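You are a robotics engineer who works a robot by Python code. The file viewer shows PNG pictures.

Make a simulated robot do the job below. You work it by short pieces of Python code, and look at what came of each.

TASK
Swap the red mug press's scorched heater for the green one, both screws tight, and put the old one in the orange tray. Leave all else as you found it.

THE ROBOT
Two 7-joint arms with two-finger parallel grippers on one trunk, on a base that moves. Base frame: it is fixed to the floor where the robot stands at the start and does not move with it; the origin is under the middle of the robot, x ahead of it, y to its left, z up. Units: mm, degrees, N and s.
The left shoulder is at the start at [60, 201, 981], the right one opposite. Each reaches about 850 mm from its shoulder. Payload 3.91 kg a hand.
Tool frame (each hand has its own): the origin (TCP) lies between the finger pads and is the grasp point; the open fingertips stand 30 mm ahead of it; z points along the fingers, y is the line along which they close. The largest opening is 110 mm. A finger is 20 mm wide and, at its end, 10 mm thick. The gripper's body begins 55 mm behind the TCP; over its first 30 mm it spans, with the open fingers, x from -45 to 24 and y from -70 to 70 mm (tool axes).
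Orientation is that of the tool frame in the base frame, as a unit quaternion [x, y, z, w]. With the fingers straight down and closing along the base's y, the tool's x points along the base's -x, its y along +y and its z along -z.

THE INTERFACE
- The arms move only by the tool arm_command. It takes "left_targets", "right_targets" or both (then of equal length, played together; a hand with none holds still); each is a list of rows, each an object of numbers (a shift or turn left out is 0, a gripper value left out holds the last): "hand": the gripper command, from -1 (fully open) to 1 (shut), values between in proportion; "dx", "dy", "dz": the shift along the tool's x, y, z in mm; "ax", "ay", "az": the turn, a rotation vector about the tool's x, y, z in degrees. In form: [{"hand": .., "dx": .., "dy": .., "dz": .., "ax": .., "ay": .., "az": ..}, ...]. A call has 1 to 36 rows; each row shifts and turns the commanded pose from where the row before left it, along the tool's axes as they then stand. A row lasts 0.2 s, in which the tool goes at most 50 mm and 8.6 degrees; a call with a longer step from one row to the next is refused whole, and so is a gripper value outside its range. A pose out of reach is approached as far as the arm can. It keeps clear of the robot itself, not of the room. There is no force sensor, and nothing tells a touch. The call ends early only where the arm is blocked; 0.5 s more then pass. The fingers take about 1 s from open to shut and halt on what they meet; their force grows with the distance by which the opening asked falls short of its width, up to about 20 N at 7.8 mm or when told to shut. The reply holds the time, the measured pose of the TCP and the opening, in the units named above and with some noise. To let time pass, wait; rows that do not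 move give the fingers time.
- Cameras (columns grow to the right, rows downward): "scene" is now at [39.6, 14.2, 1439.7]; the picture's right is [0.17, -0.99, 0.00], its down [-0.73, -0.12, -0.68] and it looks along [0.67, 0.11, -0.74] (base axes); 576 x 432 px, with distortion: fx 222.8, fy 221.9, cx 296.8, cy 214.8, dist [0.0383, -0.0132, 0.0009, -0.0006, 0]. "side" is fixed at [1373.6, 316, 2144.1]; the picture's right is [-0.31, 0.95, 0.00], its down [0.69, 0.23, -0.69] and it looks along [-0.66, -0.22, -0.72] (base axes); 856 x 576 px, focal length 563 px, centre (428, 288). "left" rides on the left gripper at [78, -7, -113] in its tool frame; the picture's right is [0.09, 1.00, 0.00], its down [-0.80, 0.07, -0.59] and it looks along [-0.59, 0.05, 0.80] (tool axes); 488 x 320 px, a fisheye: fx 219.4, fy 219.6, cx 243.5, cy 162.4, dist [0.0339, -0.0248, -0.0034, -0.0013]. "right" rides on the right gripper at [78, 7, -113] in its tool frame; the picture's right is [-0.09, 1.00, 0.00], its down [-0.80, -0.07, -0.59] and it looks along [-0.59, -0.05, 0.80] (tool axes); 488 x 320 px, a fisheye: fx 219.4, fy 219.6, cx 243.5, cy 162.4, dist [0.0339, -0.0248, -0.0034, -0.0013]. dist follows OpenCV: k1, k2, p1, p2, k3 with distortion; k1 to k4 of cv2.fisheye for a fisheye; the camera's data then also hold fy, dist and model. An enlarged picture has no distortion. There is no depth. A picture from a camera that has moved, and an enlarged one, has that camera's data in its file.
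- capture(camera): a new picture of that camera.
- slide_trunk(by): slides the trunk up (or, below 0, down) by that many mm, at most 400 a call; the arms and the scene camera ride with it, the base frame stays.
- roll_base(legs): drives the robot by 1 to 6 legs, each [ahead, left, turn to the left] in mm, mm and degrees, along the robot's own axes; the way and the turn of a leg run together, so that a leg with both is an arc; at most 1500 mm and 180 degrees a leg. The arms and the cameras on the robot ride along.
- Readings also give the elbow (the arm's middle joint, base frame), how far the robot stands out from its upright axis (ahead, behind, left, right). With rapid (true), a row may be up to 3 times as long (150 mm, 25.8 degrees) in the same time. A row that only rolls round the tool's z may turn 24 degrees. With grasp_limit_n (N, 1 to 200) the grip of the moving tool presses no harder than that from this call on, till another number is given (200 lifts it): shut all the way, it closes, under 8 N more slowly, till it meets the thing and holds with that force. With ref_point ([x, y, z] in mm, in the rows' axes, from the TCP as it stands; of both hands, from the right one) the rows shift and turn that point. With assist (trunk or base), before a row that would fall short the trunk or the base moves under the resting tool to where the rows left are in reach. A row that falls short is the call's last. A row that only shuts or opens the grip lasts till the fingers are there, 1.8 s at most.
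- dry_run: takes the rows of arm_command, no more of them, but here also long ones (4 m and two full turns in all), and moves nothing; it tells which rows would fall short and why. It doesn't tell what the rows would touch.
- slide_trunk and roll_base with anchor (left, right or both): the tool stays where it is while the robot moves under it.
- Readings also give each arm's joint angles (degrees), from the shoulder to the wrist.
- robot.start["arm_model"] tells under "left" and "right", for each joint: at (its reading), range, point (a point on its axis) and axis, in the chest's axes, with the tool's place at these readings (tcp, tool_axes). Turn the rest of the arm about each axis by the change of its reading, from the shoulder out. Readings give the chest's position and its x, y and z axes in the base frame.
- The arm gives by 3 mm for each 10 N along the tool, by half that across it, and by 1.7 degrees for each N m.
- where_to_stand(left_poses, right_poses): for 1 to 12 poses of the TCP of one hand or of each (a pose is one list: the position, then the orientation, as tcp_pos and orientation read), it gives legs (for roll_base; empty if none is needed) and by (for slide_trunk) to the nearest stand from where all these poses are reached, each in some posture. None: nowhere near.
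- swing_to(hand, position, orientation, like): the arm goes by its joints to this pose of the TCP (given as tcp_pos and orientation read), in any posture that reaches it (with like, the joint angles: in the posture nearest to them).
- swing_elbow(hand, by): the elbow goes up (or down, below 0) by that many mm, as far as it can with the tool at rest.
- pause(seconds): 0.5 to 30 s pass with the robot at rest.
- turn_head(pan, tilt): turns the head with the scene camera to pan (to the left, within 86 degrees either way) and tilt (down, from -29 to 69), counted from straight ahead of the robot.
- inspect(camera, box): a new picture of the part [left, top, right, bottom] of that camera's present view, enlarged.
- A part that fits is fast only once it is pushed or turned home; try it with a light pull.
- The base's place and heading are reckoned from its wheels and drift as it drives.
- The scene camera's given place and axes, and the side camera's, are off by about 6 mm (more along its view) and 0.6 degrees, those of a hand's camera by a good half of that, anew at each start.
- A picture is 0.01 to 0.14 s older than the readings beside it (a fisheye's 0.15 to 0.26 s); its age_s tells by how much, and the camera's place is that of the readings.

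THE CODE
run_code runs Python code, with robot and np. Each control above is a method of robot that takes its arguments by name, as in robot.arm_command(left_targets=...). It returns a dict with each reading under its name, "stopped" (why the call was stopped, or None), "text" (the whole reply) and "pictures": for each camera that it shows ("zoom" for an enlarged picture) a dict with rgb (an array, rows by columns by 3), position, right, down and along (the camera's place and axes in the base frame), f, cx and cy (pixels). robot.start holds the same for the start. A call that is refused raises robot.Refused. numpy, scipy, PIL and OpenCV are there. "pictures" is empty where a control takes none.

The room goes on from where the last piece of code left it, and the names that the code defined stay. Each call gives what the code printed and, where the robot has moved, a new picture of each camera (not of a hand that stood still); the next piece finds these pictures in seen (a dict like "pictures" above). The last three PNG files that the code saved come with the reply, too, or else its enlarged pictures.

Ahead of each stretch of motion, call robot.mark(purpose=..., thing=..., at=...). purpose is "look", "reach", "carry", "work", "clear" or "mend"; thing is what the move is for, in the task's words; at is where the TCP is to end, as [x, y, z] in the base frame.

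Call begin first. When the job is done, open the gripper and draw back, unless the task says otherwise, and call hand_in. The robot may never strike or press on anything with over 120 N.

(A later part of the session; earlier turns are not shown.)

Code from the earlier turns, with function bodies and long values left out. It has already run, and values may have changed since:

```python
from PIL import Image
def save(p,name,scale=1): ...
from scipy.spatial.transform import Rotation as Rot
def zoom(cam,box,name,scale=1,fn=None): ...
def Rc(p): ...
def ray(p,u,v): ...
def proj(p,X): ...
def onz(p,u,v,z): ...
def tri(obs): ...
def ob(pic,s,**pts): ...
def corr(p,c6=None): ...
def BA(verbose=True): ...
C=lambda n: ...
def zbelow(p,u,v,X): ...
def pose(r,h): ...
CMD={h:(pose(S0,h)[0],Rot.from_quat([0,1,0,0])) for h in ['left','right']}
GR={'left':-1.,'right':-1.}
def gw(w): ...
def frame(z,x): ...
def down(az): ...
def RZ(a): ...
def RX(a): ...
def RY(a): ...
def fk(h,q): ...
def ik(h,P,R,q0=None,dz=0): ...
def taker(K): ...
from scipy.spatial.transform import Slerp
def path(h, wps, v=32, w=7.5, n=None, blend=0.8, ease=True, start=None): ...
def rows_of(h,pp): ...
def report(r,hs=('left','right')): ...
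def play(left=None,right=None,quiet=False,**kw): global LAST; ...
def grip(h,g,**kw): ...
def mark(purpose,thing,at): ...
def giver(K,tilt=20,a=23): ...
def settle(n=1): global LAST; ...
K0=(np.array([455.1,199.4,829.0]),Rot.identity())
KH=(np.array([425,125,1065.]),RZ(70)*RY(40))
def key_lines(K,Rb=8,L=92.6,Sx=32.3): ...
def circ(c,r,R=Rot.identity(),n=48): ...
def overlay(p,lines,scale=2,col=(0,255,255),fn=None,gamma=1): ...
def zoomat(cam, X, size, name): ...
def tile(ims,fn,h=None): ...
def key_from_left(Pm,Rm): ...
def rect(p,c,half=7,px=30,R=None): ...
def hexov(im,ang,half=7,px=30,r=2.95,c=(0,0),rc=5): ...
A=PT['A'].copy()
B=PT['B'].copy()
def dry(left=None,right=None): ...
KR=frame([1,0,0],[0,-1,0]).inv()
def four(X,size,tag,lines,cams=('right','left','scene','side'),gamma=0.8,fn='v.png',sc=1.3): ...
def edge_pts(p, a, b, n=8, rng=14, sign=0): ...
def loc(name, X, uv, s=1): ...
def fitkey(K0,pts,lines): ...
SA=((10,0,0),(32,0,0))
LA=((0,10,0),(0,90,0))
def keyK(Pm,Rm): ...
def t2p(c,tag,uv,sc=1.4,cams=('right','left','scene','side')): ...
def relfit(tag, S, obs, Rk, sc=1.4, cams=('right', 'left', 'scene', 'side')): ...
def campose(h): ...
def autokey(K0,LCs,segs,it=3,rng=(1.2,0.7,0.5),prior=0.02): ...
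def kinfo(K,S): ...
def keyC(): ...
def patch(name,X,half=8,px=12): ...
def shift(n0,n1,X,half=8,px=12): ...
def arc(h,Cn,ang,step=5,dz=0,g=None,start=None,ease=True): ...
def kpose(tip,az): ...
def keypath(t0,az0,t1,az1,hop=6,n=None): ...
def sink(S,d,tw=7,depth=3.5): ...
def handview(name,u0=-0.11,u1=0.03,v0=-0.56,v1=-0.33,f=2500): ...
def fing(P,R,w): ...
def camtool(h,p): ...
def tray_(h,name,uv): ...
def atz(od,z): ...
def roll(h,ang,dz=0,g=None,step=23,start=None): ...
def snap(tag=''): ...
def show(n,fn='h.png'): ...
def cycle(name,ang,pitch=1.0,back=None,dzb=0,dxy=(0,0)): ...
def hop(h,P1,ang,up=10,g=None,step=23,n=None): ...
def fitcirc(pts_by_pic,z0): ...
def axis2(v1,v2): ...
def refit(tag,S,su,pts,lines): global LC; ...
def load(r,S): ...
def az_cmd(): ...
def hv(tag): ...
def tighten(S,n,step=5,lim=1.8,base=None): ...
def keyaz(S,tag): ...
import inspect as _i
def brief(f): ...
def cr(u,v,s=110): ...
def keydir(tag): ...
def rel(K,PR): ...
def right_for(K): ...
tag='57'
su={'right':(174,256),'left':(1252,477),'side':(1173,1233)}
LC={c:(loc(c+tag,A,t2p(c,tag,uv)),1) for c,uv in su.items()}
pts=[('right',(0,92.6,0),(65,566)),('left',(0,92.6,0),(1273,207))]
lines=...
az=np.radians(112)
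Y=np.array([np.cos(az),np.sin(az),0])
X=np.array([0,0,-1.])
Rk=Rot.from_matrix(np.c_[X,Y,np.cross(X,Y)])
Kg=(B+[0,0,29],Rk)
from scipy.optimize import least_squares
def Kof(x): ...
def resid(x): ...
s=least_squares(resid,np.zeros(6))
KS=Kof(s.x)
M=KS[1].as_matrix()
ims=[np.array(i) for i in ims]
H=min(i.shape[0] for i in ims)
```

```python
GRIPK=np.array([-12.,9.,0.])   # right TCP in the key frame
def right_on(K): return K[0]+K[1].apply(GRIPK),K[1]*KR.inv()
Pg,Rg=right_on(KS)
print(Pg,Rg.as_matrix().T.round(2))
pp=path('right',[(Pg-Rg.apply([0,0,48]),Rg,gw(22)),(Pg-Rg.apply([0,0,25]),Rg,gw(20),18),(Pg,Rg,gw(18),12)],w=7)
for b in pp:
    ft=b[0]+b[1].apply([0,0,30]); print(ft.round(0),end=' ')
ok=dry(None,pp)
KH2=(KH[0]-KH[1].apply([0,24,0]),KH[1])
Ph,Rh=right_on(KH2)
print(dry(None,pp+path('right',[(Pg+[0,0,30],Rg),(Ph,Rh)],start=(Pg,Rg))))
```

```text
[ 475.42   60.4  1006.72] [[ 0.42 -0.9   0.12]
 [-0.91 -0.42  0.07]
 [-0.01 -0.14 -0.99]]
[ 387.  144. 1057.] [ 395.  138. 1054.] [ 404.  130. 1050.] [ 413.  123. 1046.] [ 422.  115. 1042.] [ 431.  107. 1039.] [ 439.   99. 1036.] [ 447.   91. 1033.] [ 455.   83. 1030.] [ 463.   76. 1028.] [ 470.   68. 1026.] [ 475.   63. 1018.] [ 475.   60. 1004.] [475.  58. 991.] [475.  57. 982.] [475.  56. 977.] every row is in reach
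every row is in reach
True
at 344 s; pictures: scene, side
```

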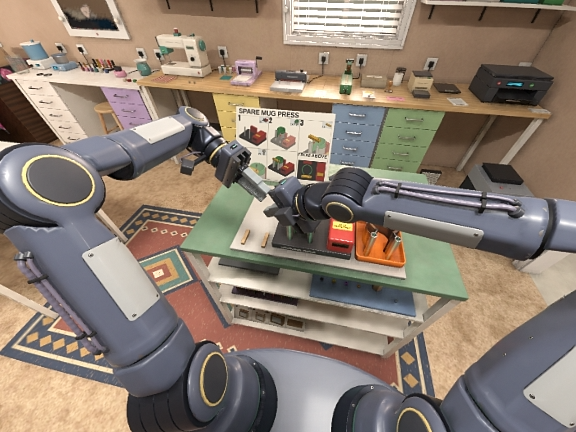

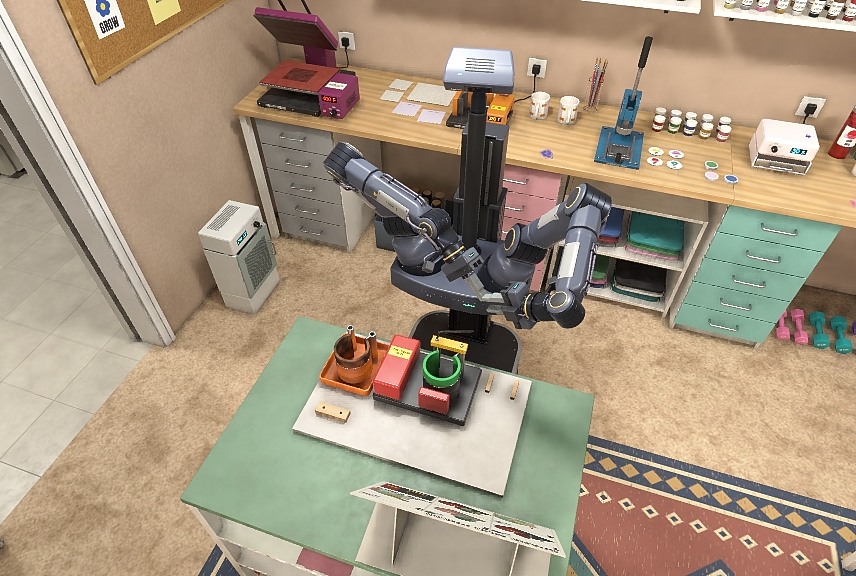

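```python
mark('mend','hex key left in the right screw',Pg)
r=play(right=pp)
settle()
four(KS[0]+KS[1].apply([10,5,0]),40,'58',key_lines(KS),sc=1.4)
```

```text
right t 347.9 pos [ 477.2   60.1 1005.2] err [ 1.78 -0.3  -1.52] rot [-0.26 -0.11 -0.04] w 19.4 q [-24.  53.  31.  60. -41.  96. -61.]
at 348 s; pictures: scene, right, side, v.png
```

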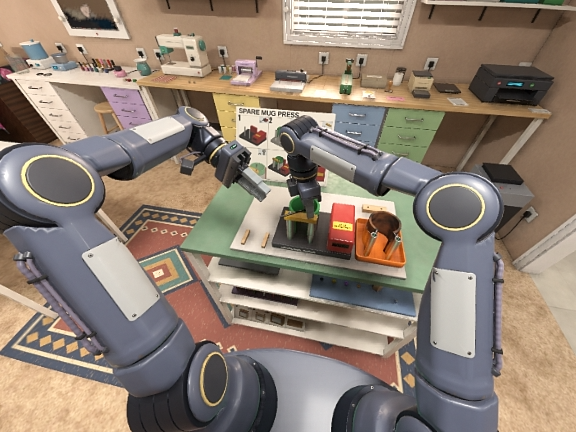

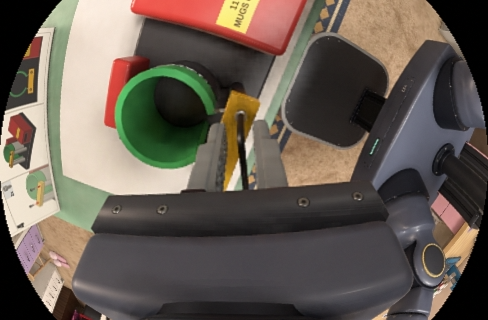

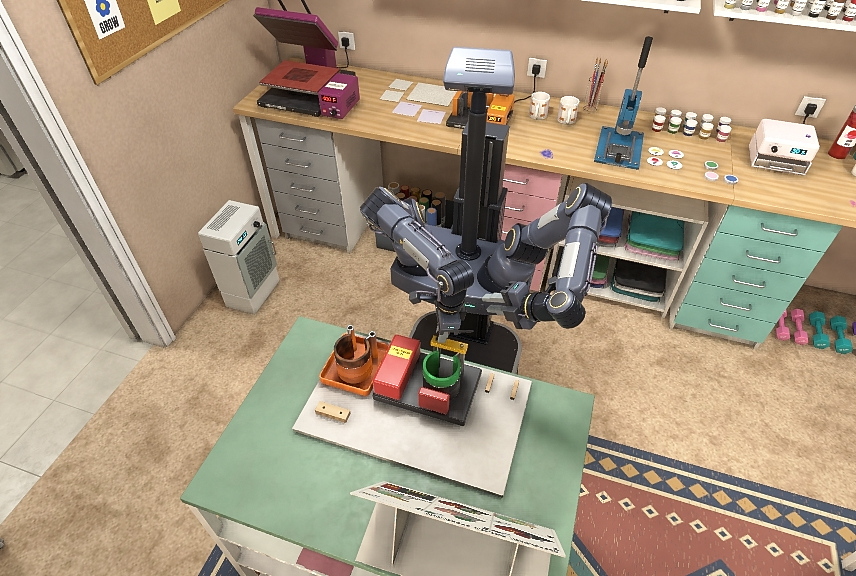

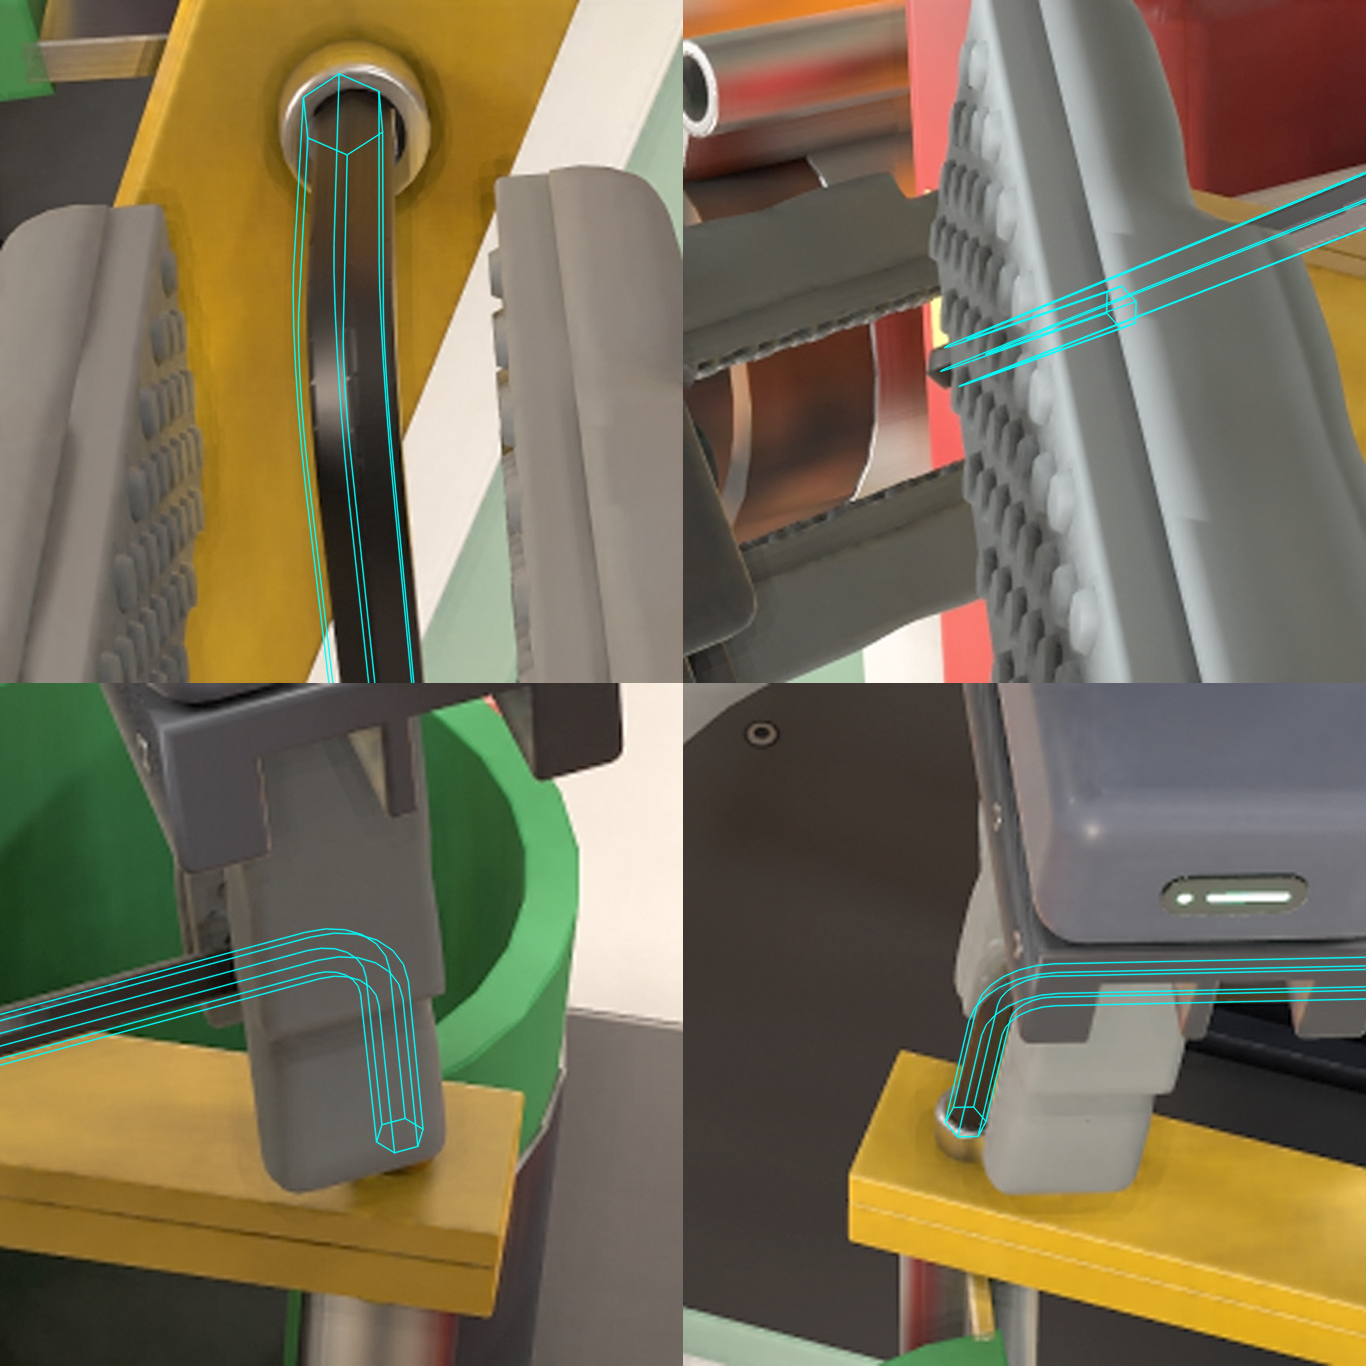

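```python
P1=Pg+Rg.apply([0,1.1,0])
mark('mend','grip the hex key at its bend',P1)
r=play(right=[(P1,Rg,gw(12)),(P1,Rg,1)])
r=grip('right',1) if r['right_grip_width']>5.5 else r
print(r['right_grip_width'])
if 3<r['right_grip_width']<5.6:
    az=np.radians(114.5);Y=np.array([np.cos(az),np.sin(az),0]);X=np.array([0,0,-1.]);Rup=Rot.from_matrix(np.c_[X,Y,np.cross(X,Y)])
    dR=Rup*KS[1].inv(); piv=B+[0,0,-1.6]+Rg.apply([0,1.1,0])
    pp=[]
    for t,dz in ((0.5,0),(1,0.3),(1,3),(1,8),(1,16),(1,22)):
        q=Rot.from_rotvec(dR.as_rotvec()*t)
        pp.append((piv+q.apply(P1-piv)+[0,0,dz],q*Rg,1))
    mark('mend','draw the hex key out of the screw',pp[-1][0])
    r=play(right=pp)
    settle()
    P,R=CMD['right'];Rk=R*KR;K=(P-Rk.apply(GRIPK),Rk)
    four(K[0]+K[1].apply([22,15,0]),55,'59',key_lines(K),sc=1.4)
```

```text
right t 349.1 pos [ 476.5   59.1 1007.5] err [ 2.08 -0.84  0.71] rot [-0.32 -0.21 -0.04] w 4.8 q [-25.  53.  31.  60. -41.  96. -61.]
4.8
right t 350.7 pos [ 475.7   52.8 1030.1] err [ 1.69 -1.45 -0.16] rot [-0.09 -0.35 -0.  ] w 4.7 q [-21.  48.  34.  63. -38.  91. -62.]
at 351 s; pictures: scene, right, side, v.png
```

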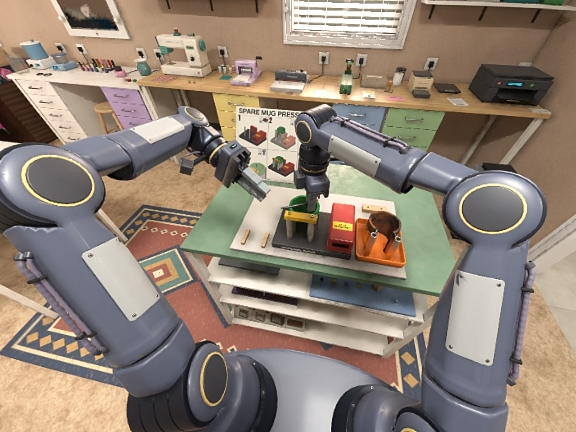

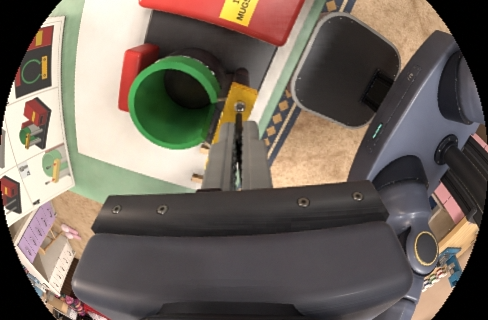

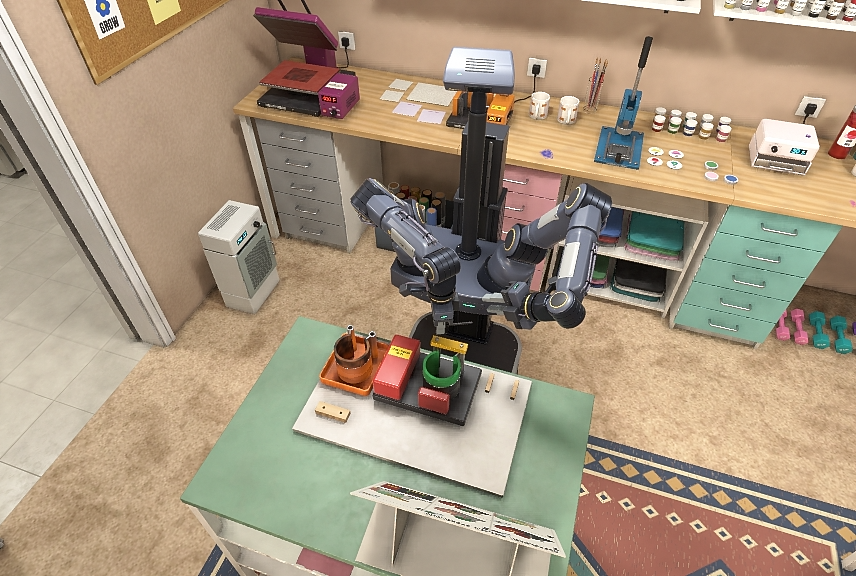

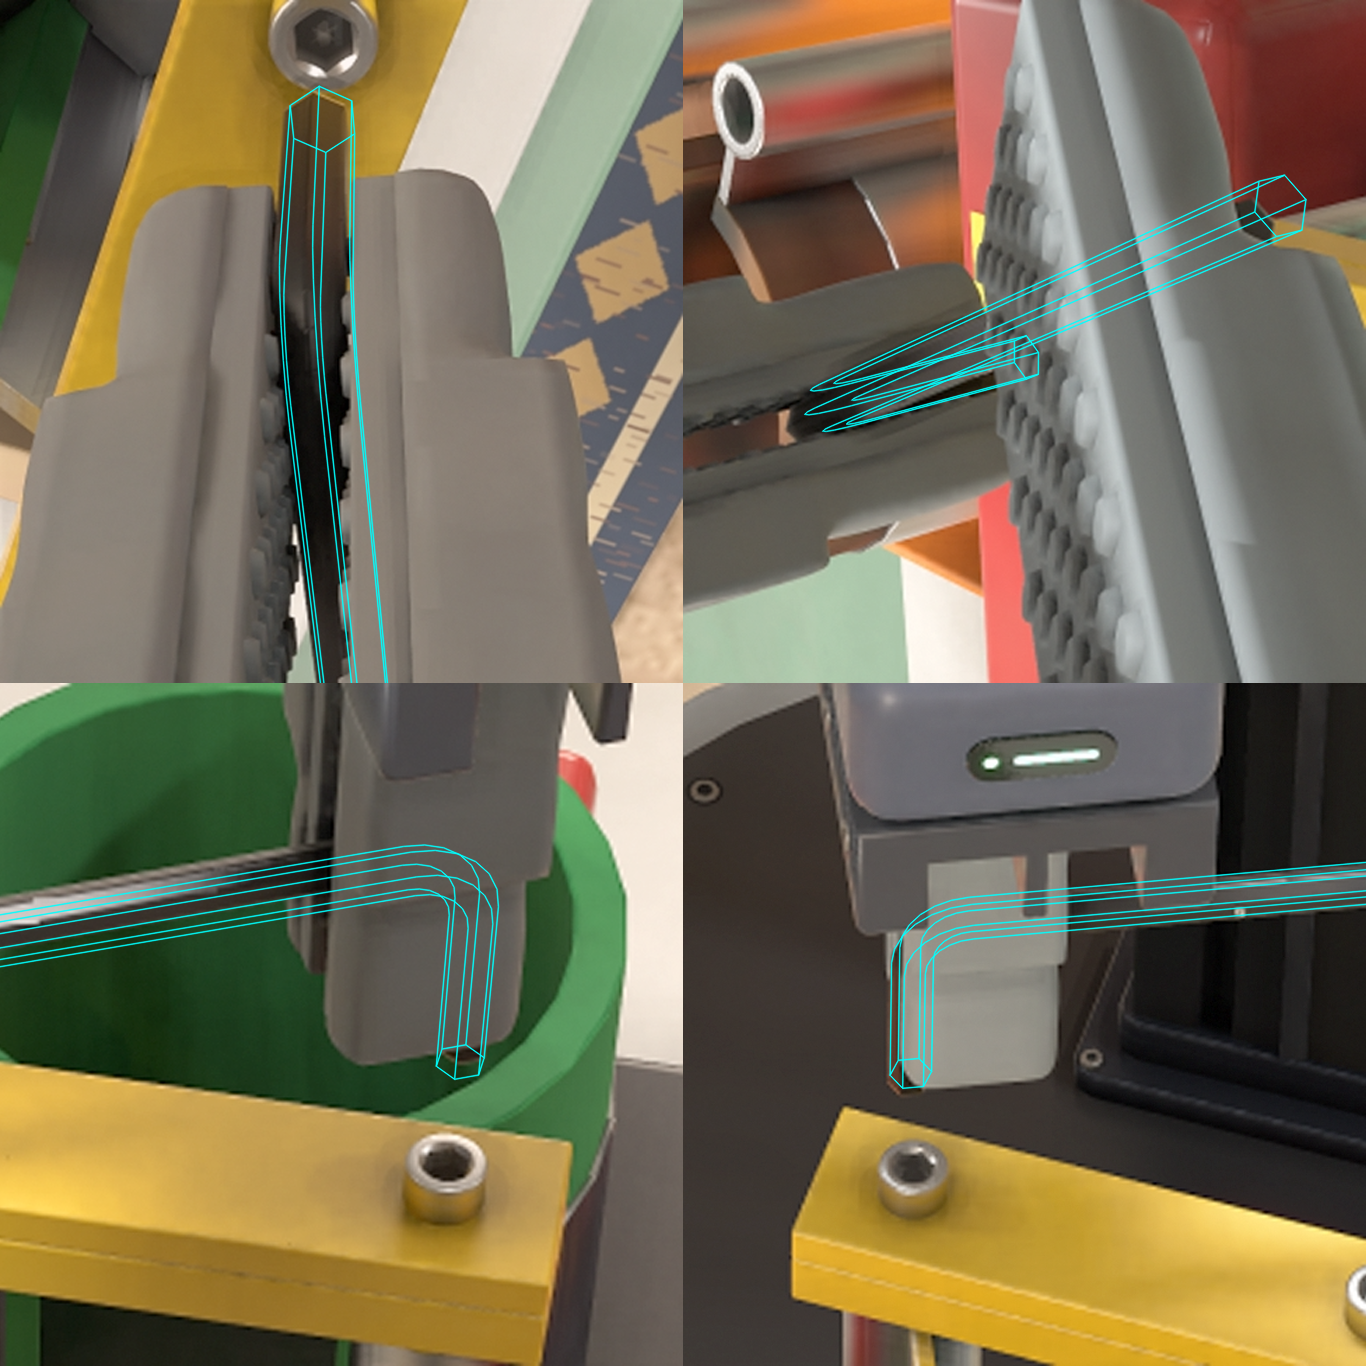

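```python
Ph,Rh=right_on(KH2)
pr=path('right',[(Ph,Rh,1)],w=7)
PLh=giver(KH,a=20.5)   # grips the long arm 45 mm from the bend
pl0=path('left',[(PLh[0],PLh[1],gw(18))],v=13)
n0=len(pr)-1
pl=[(*CMD['left'],GR['left'])]*n0+pl0
pr=pr+[pr[-1]]*(len(pl)-len(pr))
for a,b in zip(pl,pr):
    Rk=b[1]*KR; O=b[0]-Rk.apply(GRIPK)
    kp=O+Rk.apply([[0,y,0] for y in range(0,93,4)]+[[x,0,0] for x in (10,20,32)])
    rf=b[0]+b[1].apply([[x,y,z] for z in range(-60,31,10) for x in(-10,10) for y in (-14,14)])
    lf=a[0]+a[1].apply([[x,y,z] for z in range(-50,31,5) for y in (-24,-10,10,24) for x in (-10,0,10)])
    print(round(np.linalg.norm(kp[:,None]-lf[None],axis=2).min()),round(np.linalg.norm(rf[:,None]-lf[None],axis=2).min()),end=' | ')
print(rel(KH2,PLh))
if dry(pl,pr):
    mark('carry','hex key back to its rests (hand-over to the left hand)',Ph)
    r=play(left=pl,right=pr)
    settle()
    four(KH2[0]+KH2[1].apply([0,40,0]),55,'60',key_lines(KH2),sc=1.4)
```

```text
54 93 | 47 89 | 42 84 | 39 78 | 37 72 | 35 66 | 35 60 | 36 53 | 37 44 | 36 34 | 35 26 | 29 18 | 20 16 | 12 16 | 10 16 | 10 16 | (array([ 7. , 45. , 19.3]), [[-0.0, 1.0, 0.0], [0.94, 0.0, -0.34], [-0.34, -0.0, -0.94]])
every row is in reach
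left t 355.2 pos [ 413.2  149.4 1075.1] err [ 1.86  0.53 -0.15] rot [ 0.03 -0.08 -0.17] w 18.4 q [ 16.  23.  15.  85.  30.  94. -21.]
right t 355.2 pos [ 439.2  108.8 1072.2] err [ 3.25 -2.43 -0.51] rot [-0.   -0.04 -0.36] w 4.7 q [  8.  37.  61.  97. -37.  36. -99.]
at 356 s; pictures: scene, right, left, side, v.png
```

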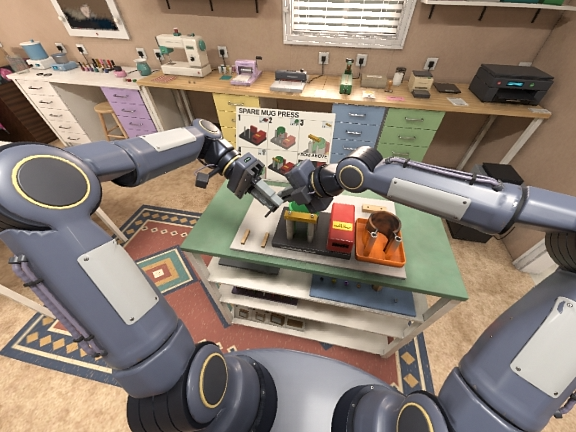

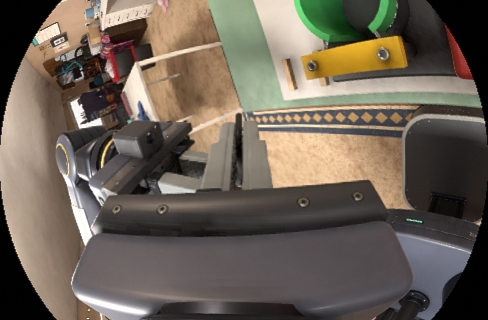

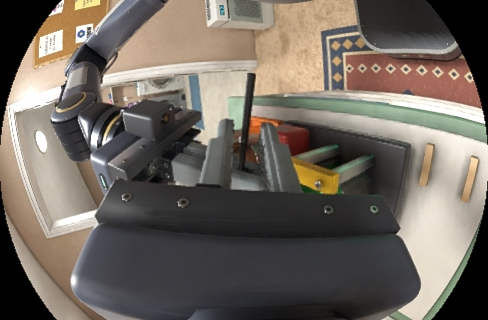

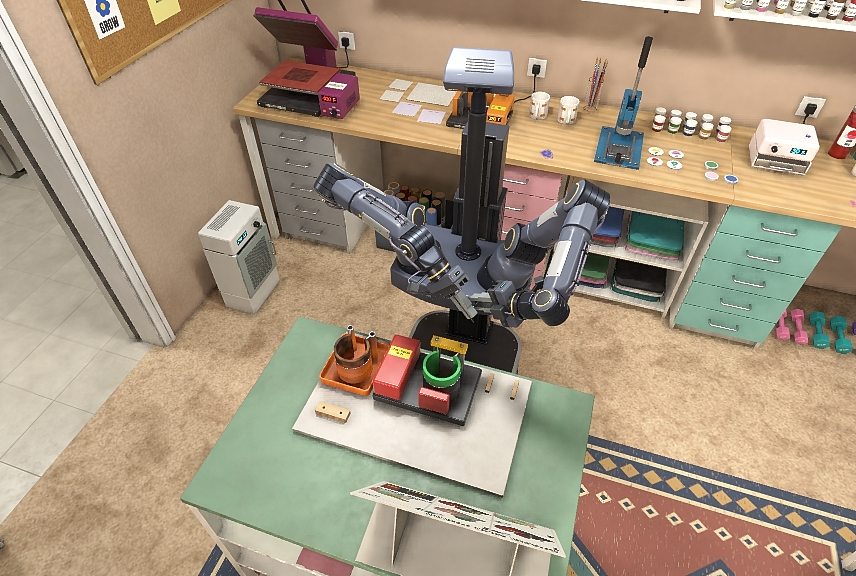

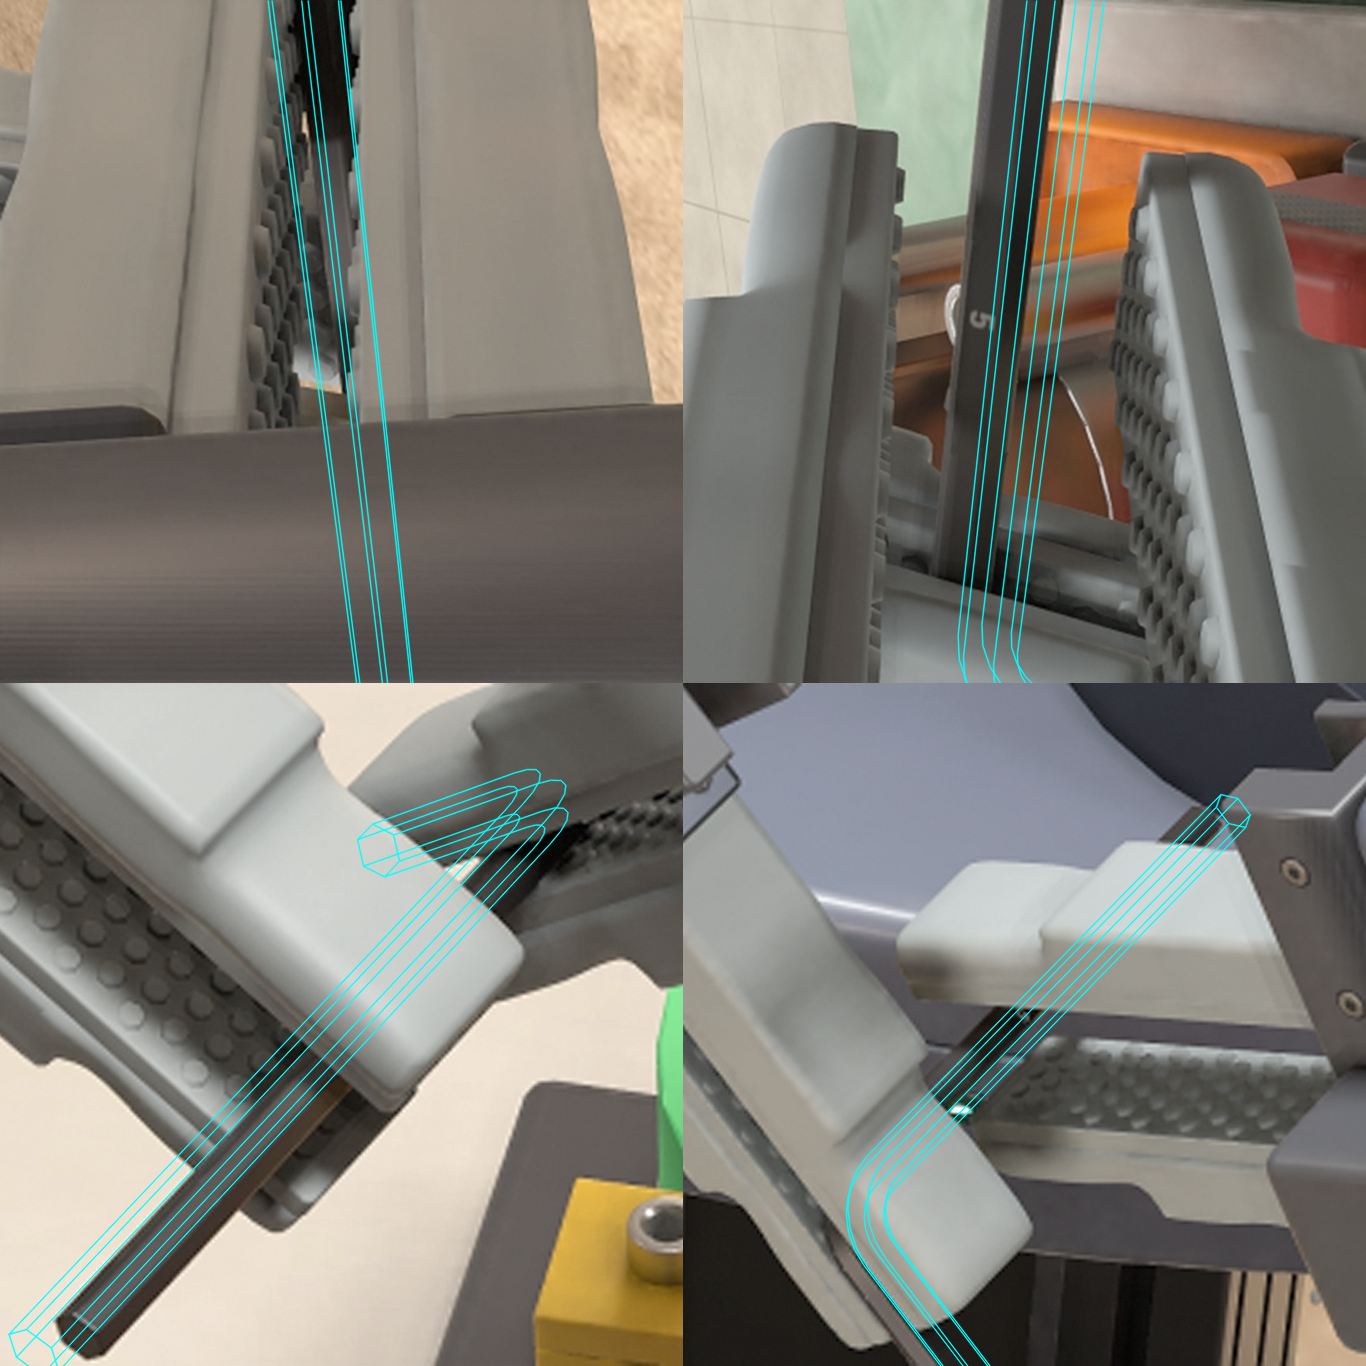

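```python
mark('reach','hex key (left hand takes it over)',CMD['left'][0])
r=grip('left',1)
print(r['left_grip_width'],r['right_grip_width'])
if 3.5<r['left_grip_width']<6.2:
    P,R=CMD['right']
    Pb=P-R.apply([0,0,50])
    mark('clear','right hand off the hex key',Pb)
    pr=[(P,R,gw(24))]+path('right',[(Pb,R,gw(24))],v=16)
    pr=[(p[0],p[1],gw(24)) for p in pr]
    r=play(right=pr)
    settle()
    four(KH2[0]+KH2[1].apply([5,40,0]),70,'61',key_lines(KH2),sc=1.4)
```

```text
left t 356.4 pos [ 413.2  149.3 1075.1] err [ 1.86  0.43 -0.15] rot [-0.1   0.08 -0.39] w 4.6 q [ 16.  23.  15.  85.  30.  94. -21.]
4.6 4.7
right t 358.6 pos [ 425.1   73.7 1103.3] err [ 2.25 -1.54 -1.55] rot [-0.13 -0.17 -0.31] w 23.4 q [  16.   32.   69.   98.  -31.   40. -103.]
at 359 s; pictures: scene, right, left, side, v.png
```

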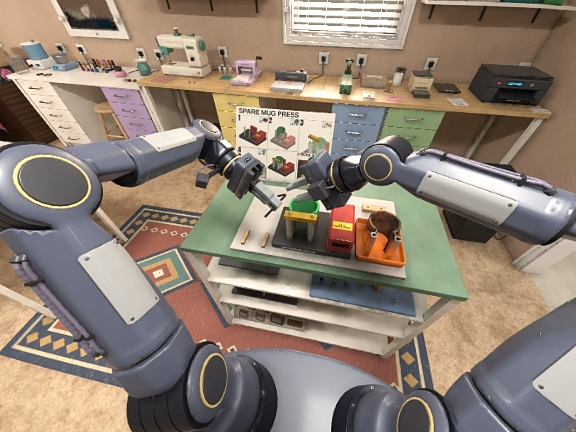

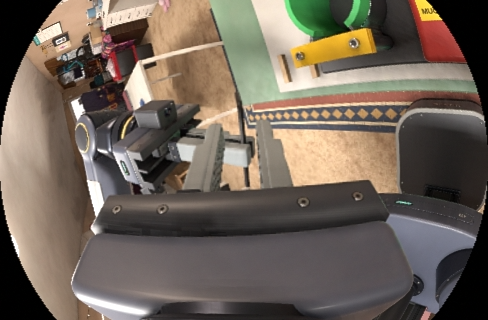

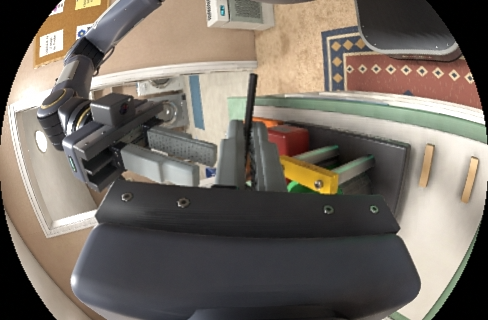

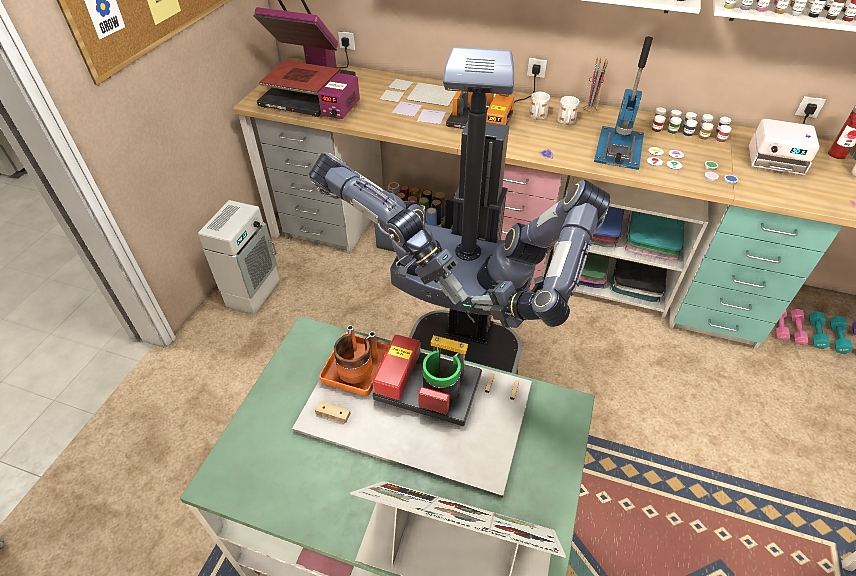

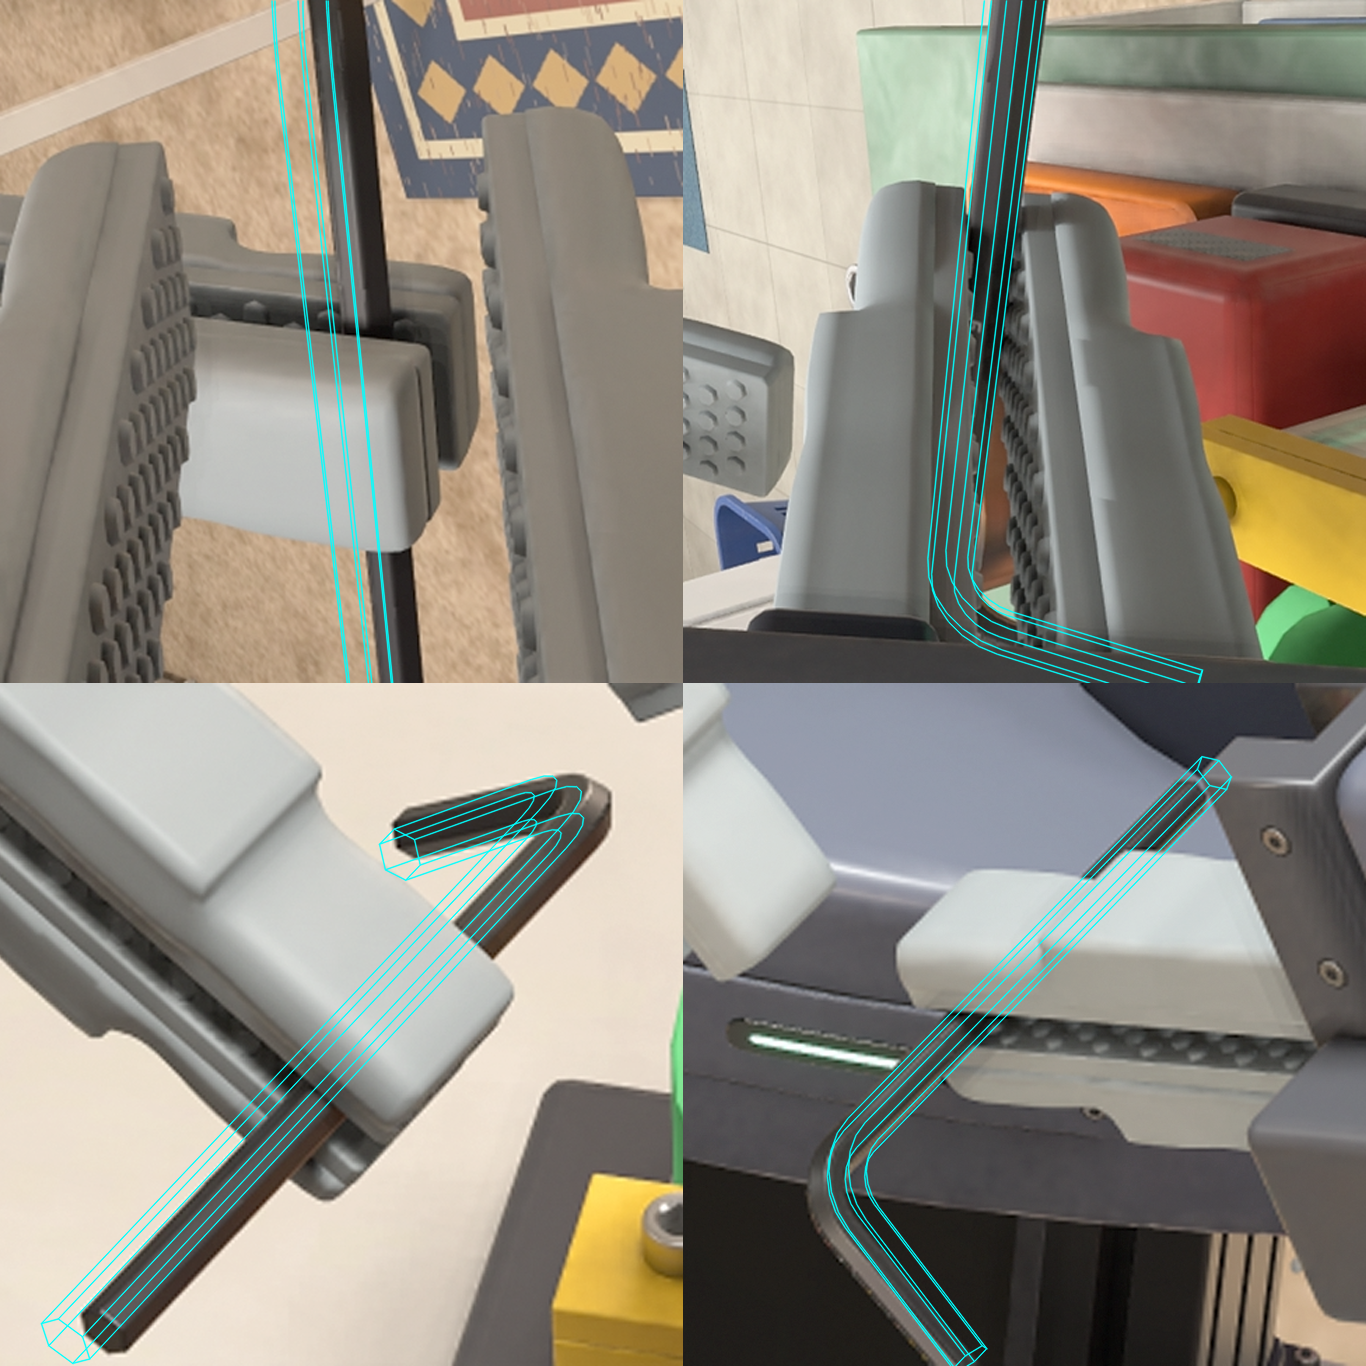

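```python
PL0,RL0=giver(K0,a=22.0); PL0=PL0+[0,26,0]
print(PL0,K0[0])
Pc,Rc_=CMD['left']
sl=Slerp([0,1],Rot.concatenate([Rc_,RL0]))
pl=path('left',[(np.array([440,225,1005.]),sl(0.55),1),(PL0+[0,0,60],RL0,1),(PL0+[0,0,14],RL0,1,20)],w=7)
P,R=CMD['right']
pr=path('right',[(P+[-45,-95,35],R,-1)],v=22)
pr=pr+[pr[-1]]*(len(pl)-len(pr))
Tk=(Rc_.inv().apply(KH2[0]-KH2[1].apply([0,2,0])-Pc),Rc_.inv()*KH2[1])
for a in pl:
    O=a[0]+a[1].apply(Tk[0]);Rk=a[1]*Tk[1]
    print(O.round(0),(O+Rk.apply([32.3,0,0])).round(0),end=' | ')
if dry(pl,pr):
    mark('carry','hex key to its rests',pl[-1][0])
    r=play(left=pl,right=pr)
    settle()
    P,R=CMD['left'];K=(P+R.apply(Tk[0]),R*Tk[1])
    four(K[0]+[8,30,-8],70,'62',key_lines(K),cams=('left','scene','side','right'),sc=1.4)
```

```text
[462.62 246.4  849.67] [455.1 199.4 829. ]
[ 450.  120. 1061.] [ 460.  143. 1040.] | [ 451.  127. 1052.] [ 464.  150. 1033.] | [ 452.  135. 1042.] [ 468.  158. 1024.] | [ 453.  144. 1031.] [ 472.  165. 1015.] | [ 454.  154. 1021.] [ 475.  173. 1006.] | [ 454.  163. 1010.] [478. 181. 997.] | [454. 173. 998.] [480. 188. 987.] | [455. 179. 982.] [483. 192. 974.] | [455. 182. 964.] [484. 193. 957.] | [455. 186. 945.] [485. 195. 940.] | [455. 190. 926.] [487. 196. 923.] | [455. 195. 907.] [487. 198. 905.] | [456. 199. 887.] [488. 199. 887.] | [456. 199. 869.] [488. 199. 869.] | [456. 199. 853.] [488. 199. 853.] | [456. 199. 844.] [488. 199. 844.] | every row is in reach
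left t 363.3 pos [464.  245.9 864.6] err [ 1.38 -0.5   0.93] rot [ 0.13  0.2  -0.19] w 4.6 q [ 12.  42.  16.  82. -29.  81. -74.]
right t 363.3 pos [ 379.7  -20.8 1139.6] err [ 1.85 -1.04 -0.25] rot [-0.01  0.18  0.01] w 109.7 q [  53.   25.   99.  104.  -19.   50. -113.]
at 364 s; pictures: scene, right, left, side, v.png
```

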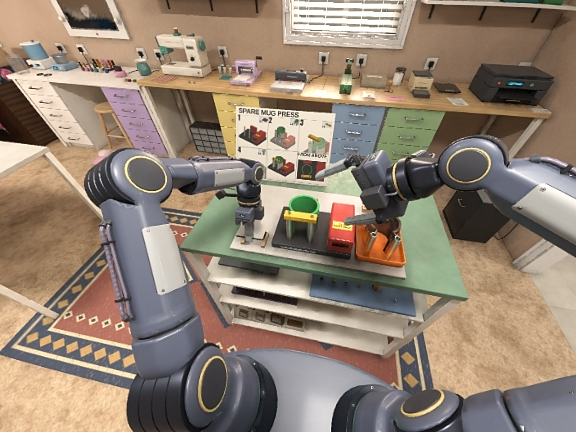

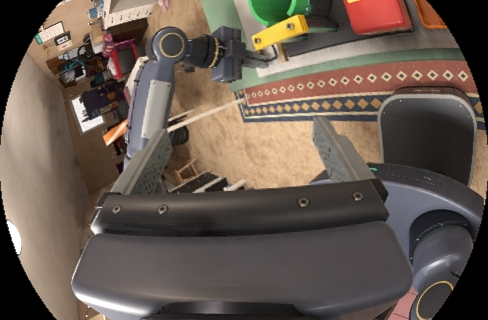

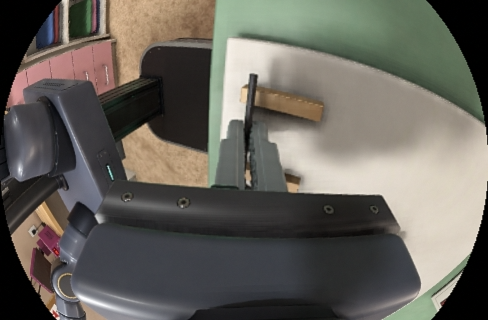

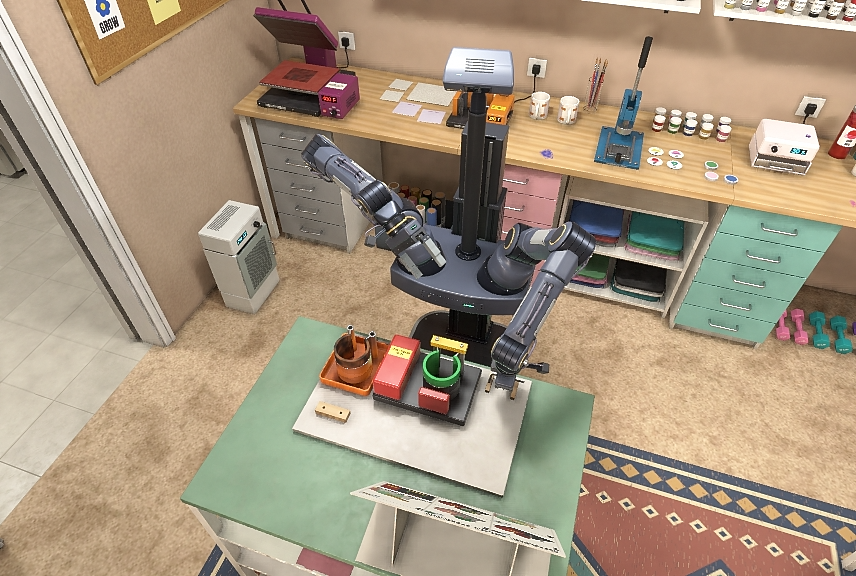

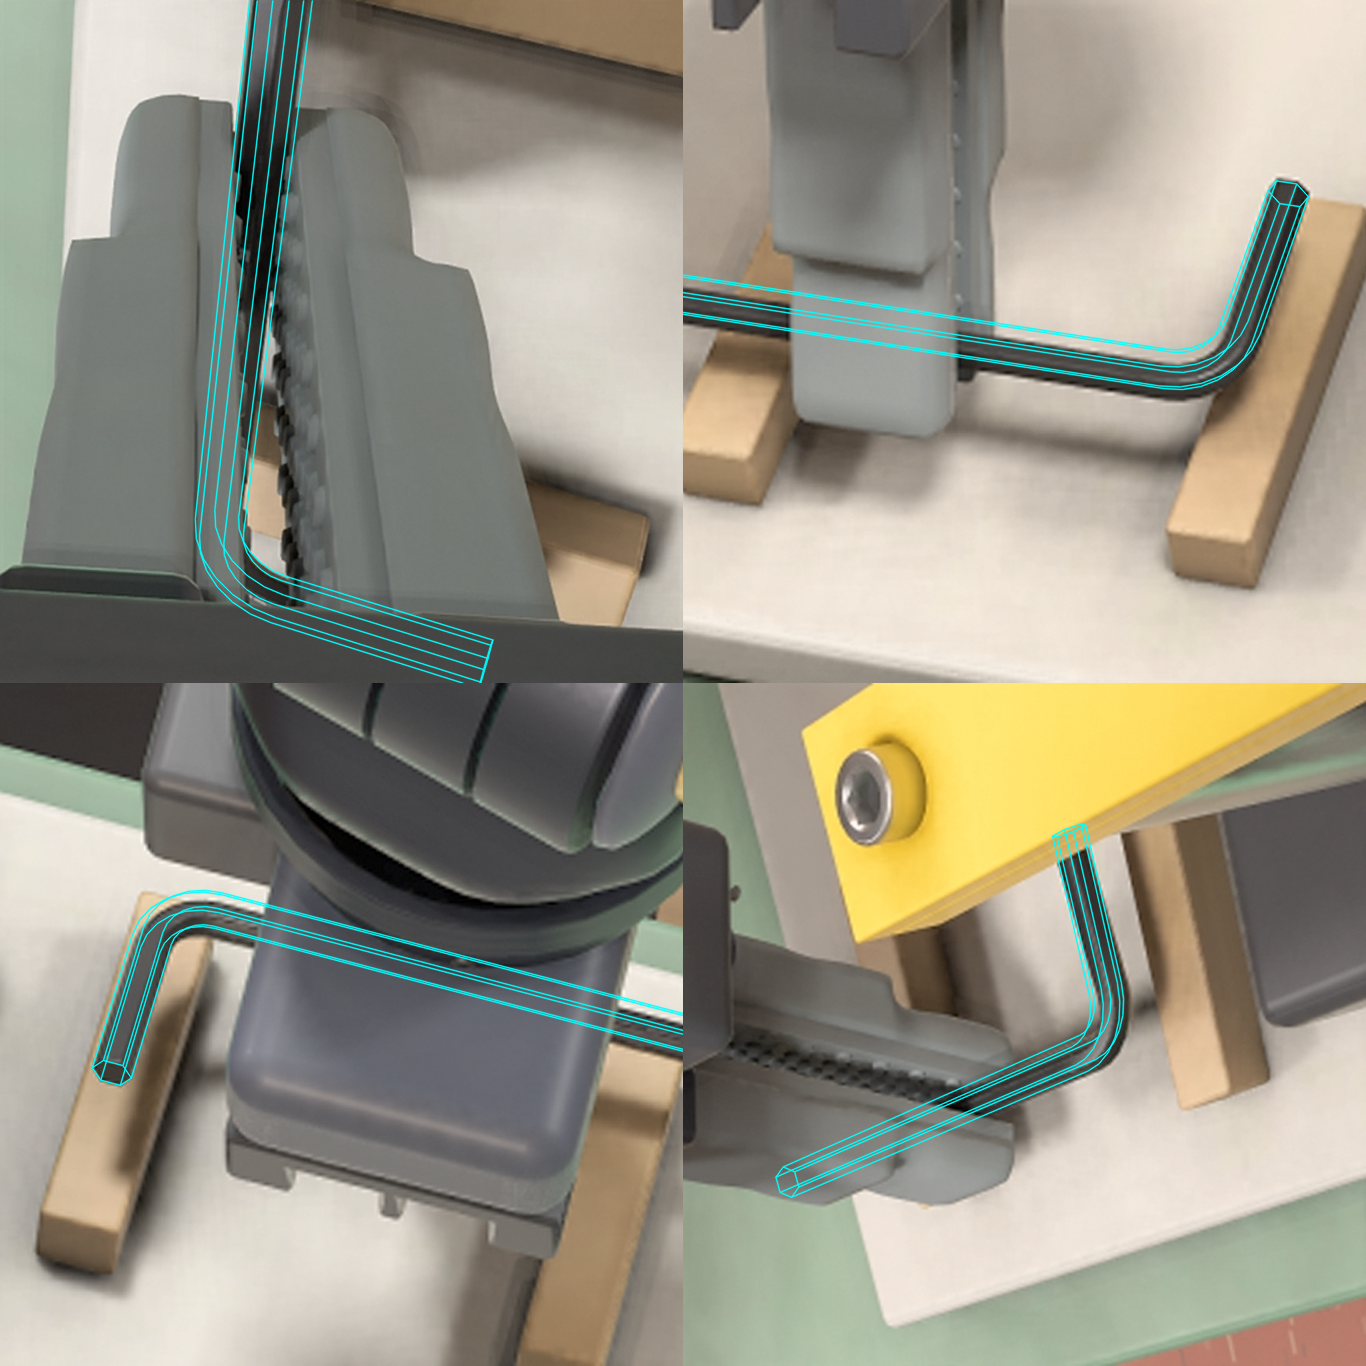

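```python
Pd=np.array([PL0[0],PL0[1]-0.8,851.6])
mark('carry','hex key onto its rests',Pd)
P,R=CMD['left']
r=play(left=[(P+(Pd-P)*t,R,1) for t in (0.35,0.7,0.9,1.0)])
K=(Pd+R.apply(Tk[0]),R*Tk[1])
four(K[0]+[8,30,-2],70,'63',key_lines(K0),cams=('left','scene','side','right'),sc=1.4)
```

```text
left t 365.0 pos [464.  246.  851.3] err [ 1.38  0.4  -0.3 ] rot [ 0.13  0.2  -0.19] w 4.6 q [ 12.  43.  15.  83. -29.  80. -74.]
at 365 s; pictures: scene, left, side, v.png
```

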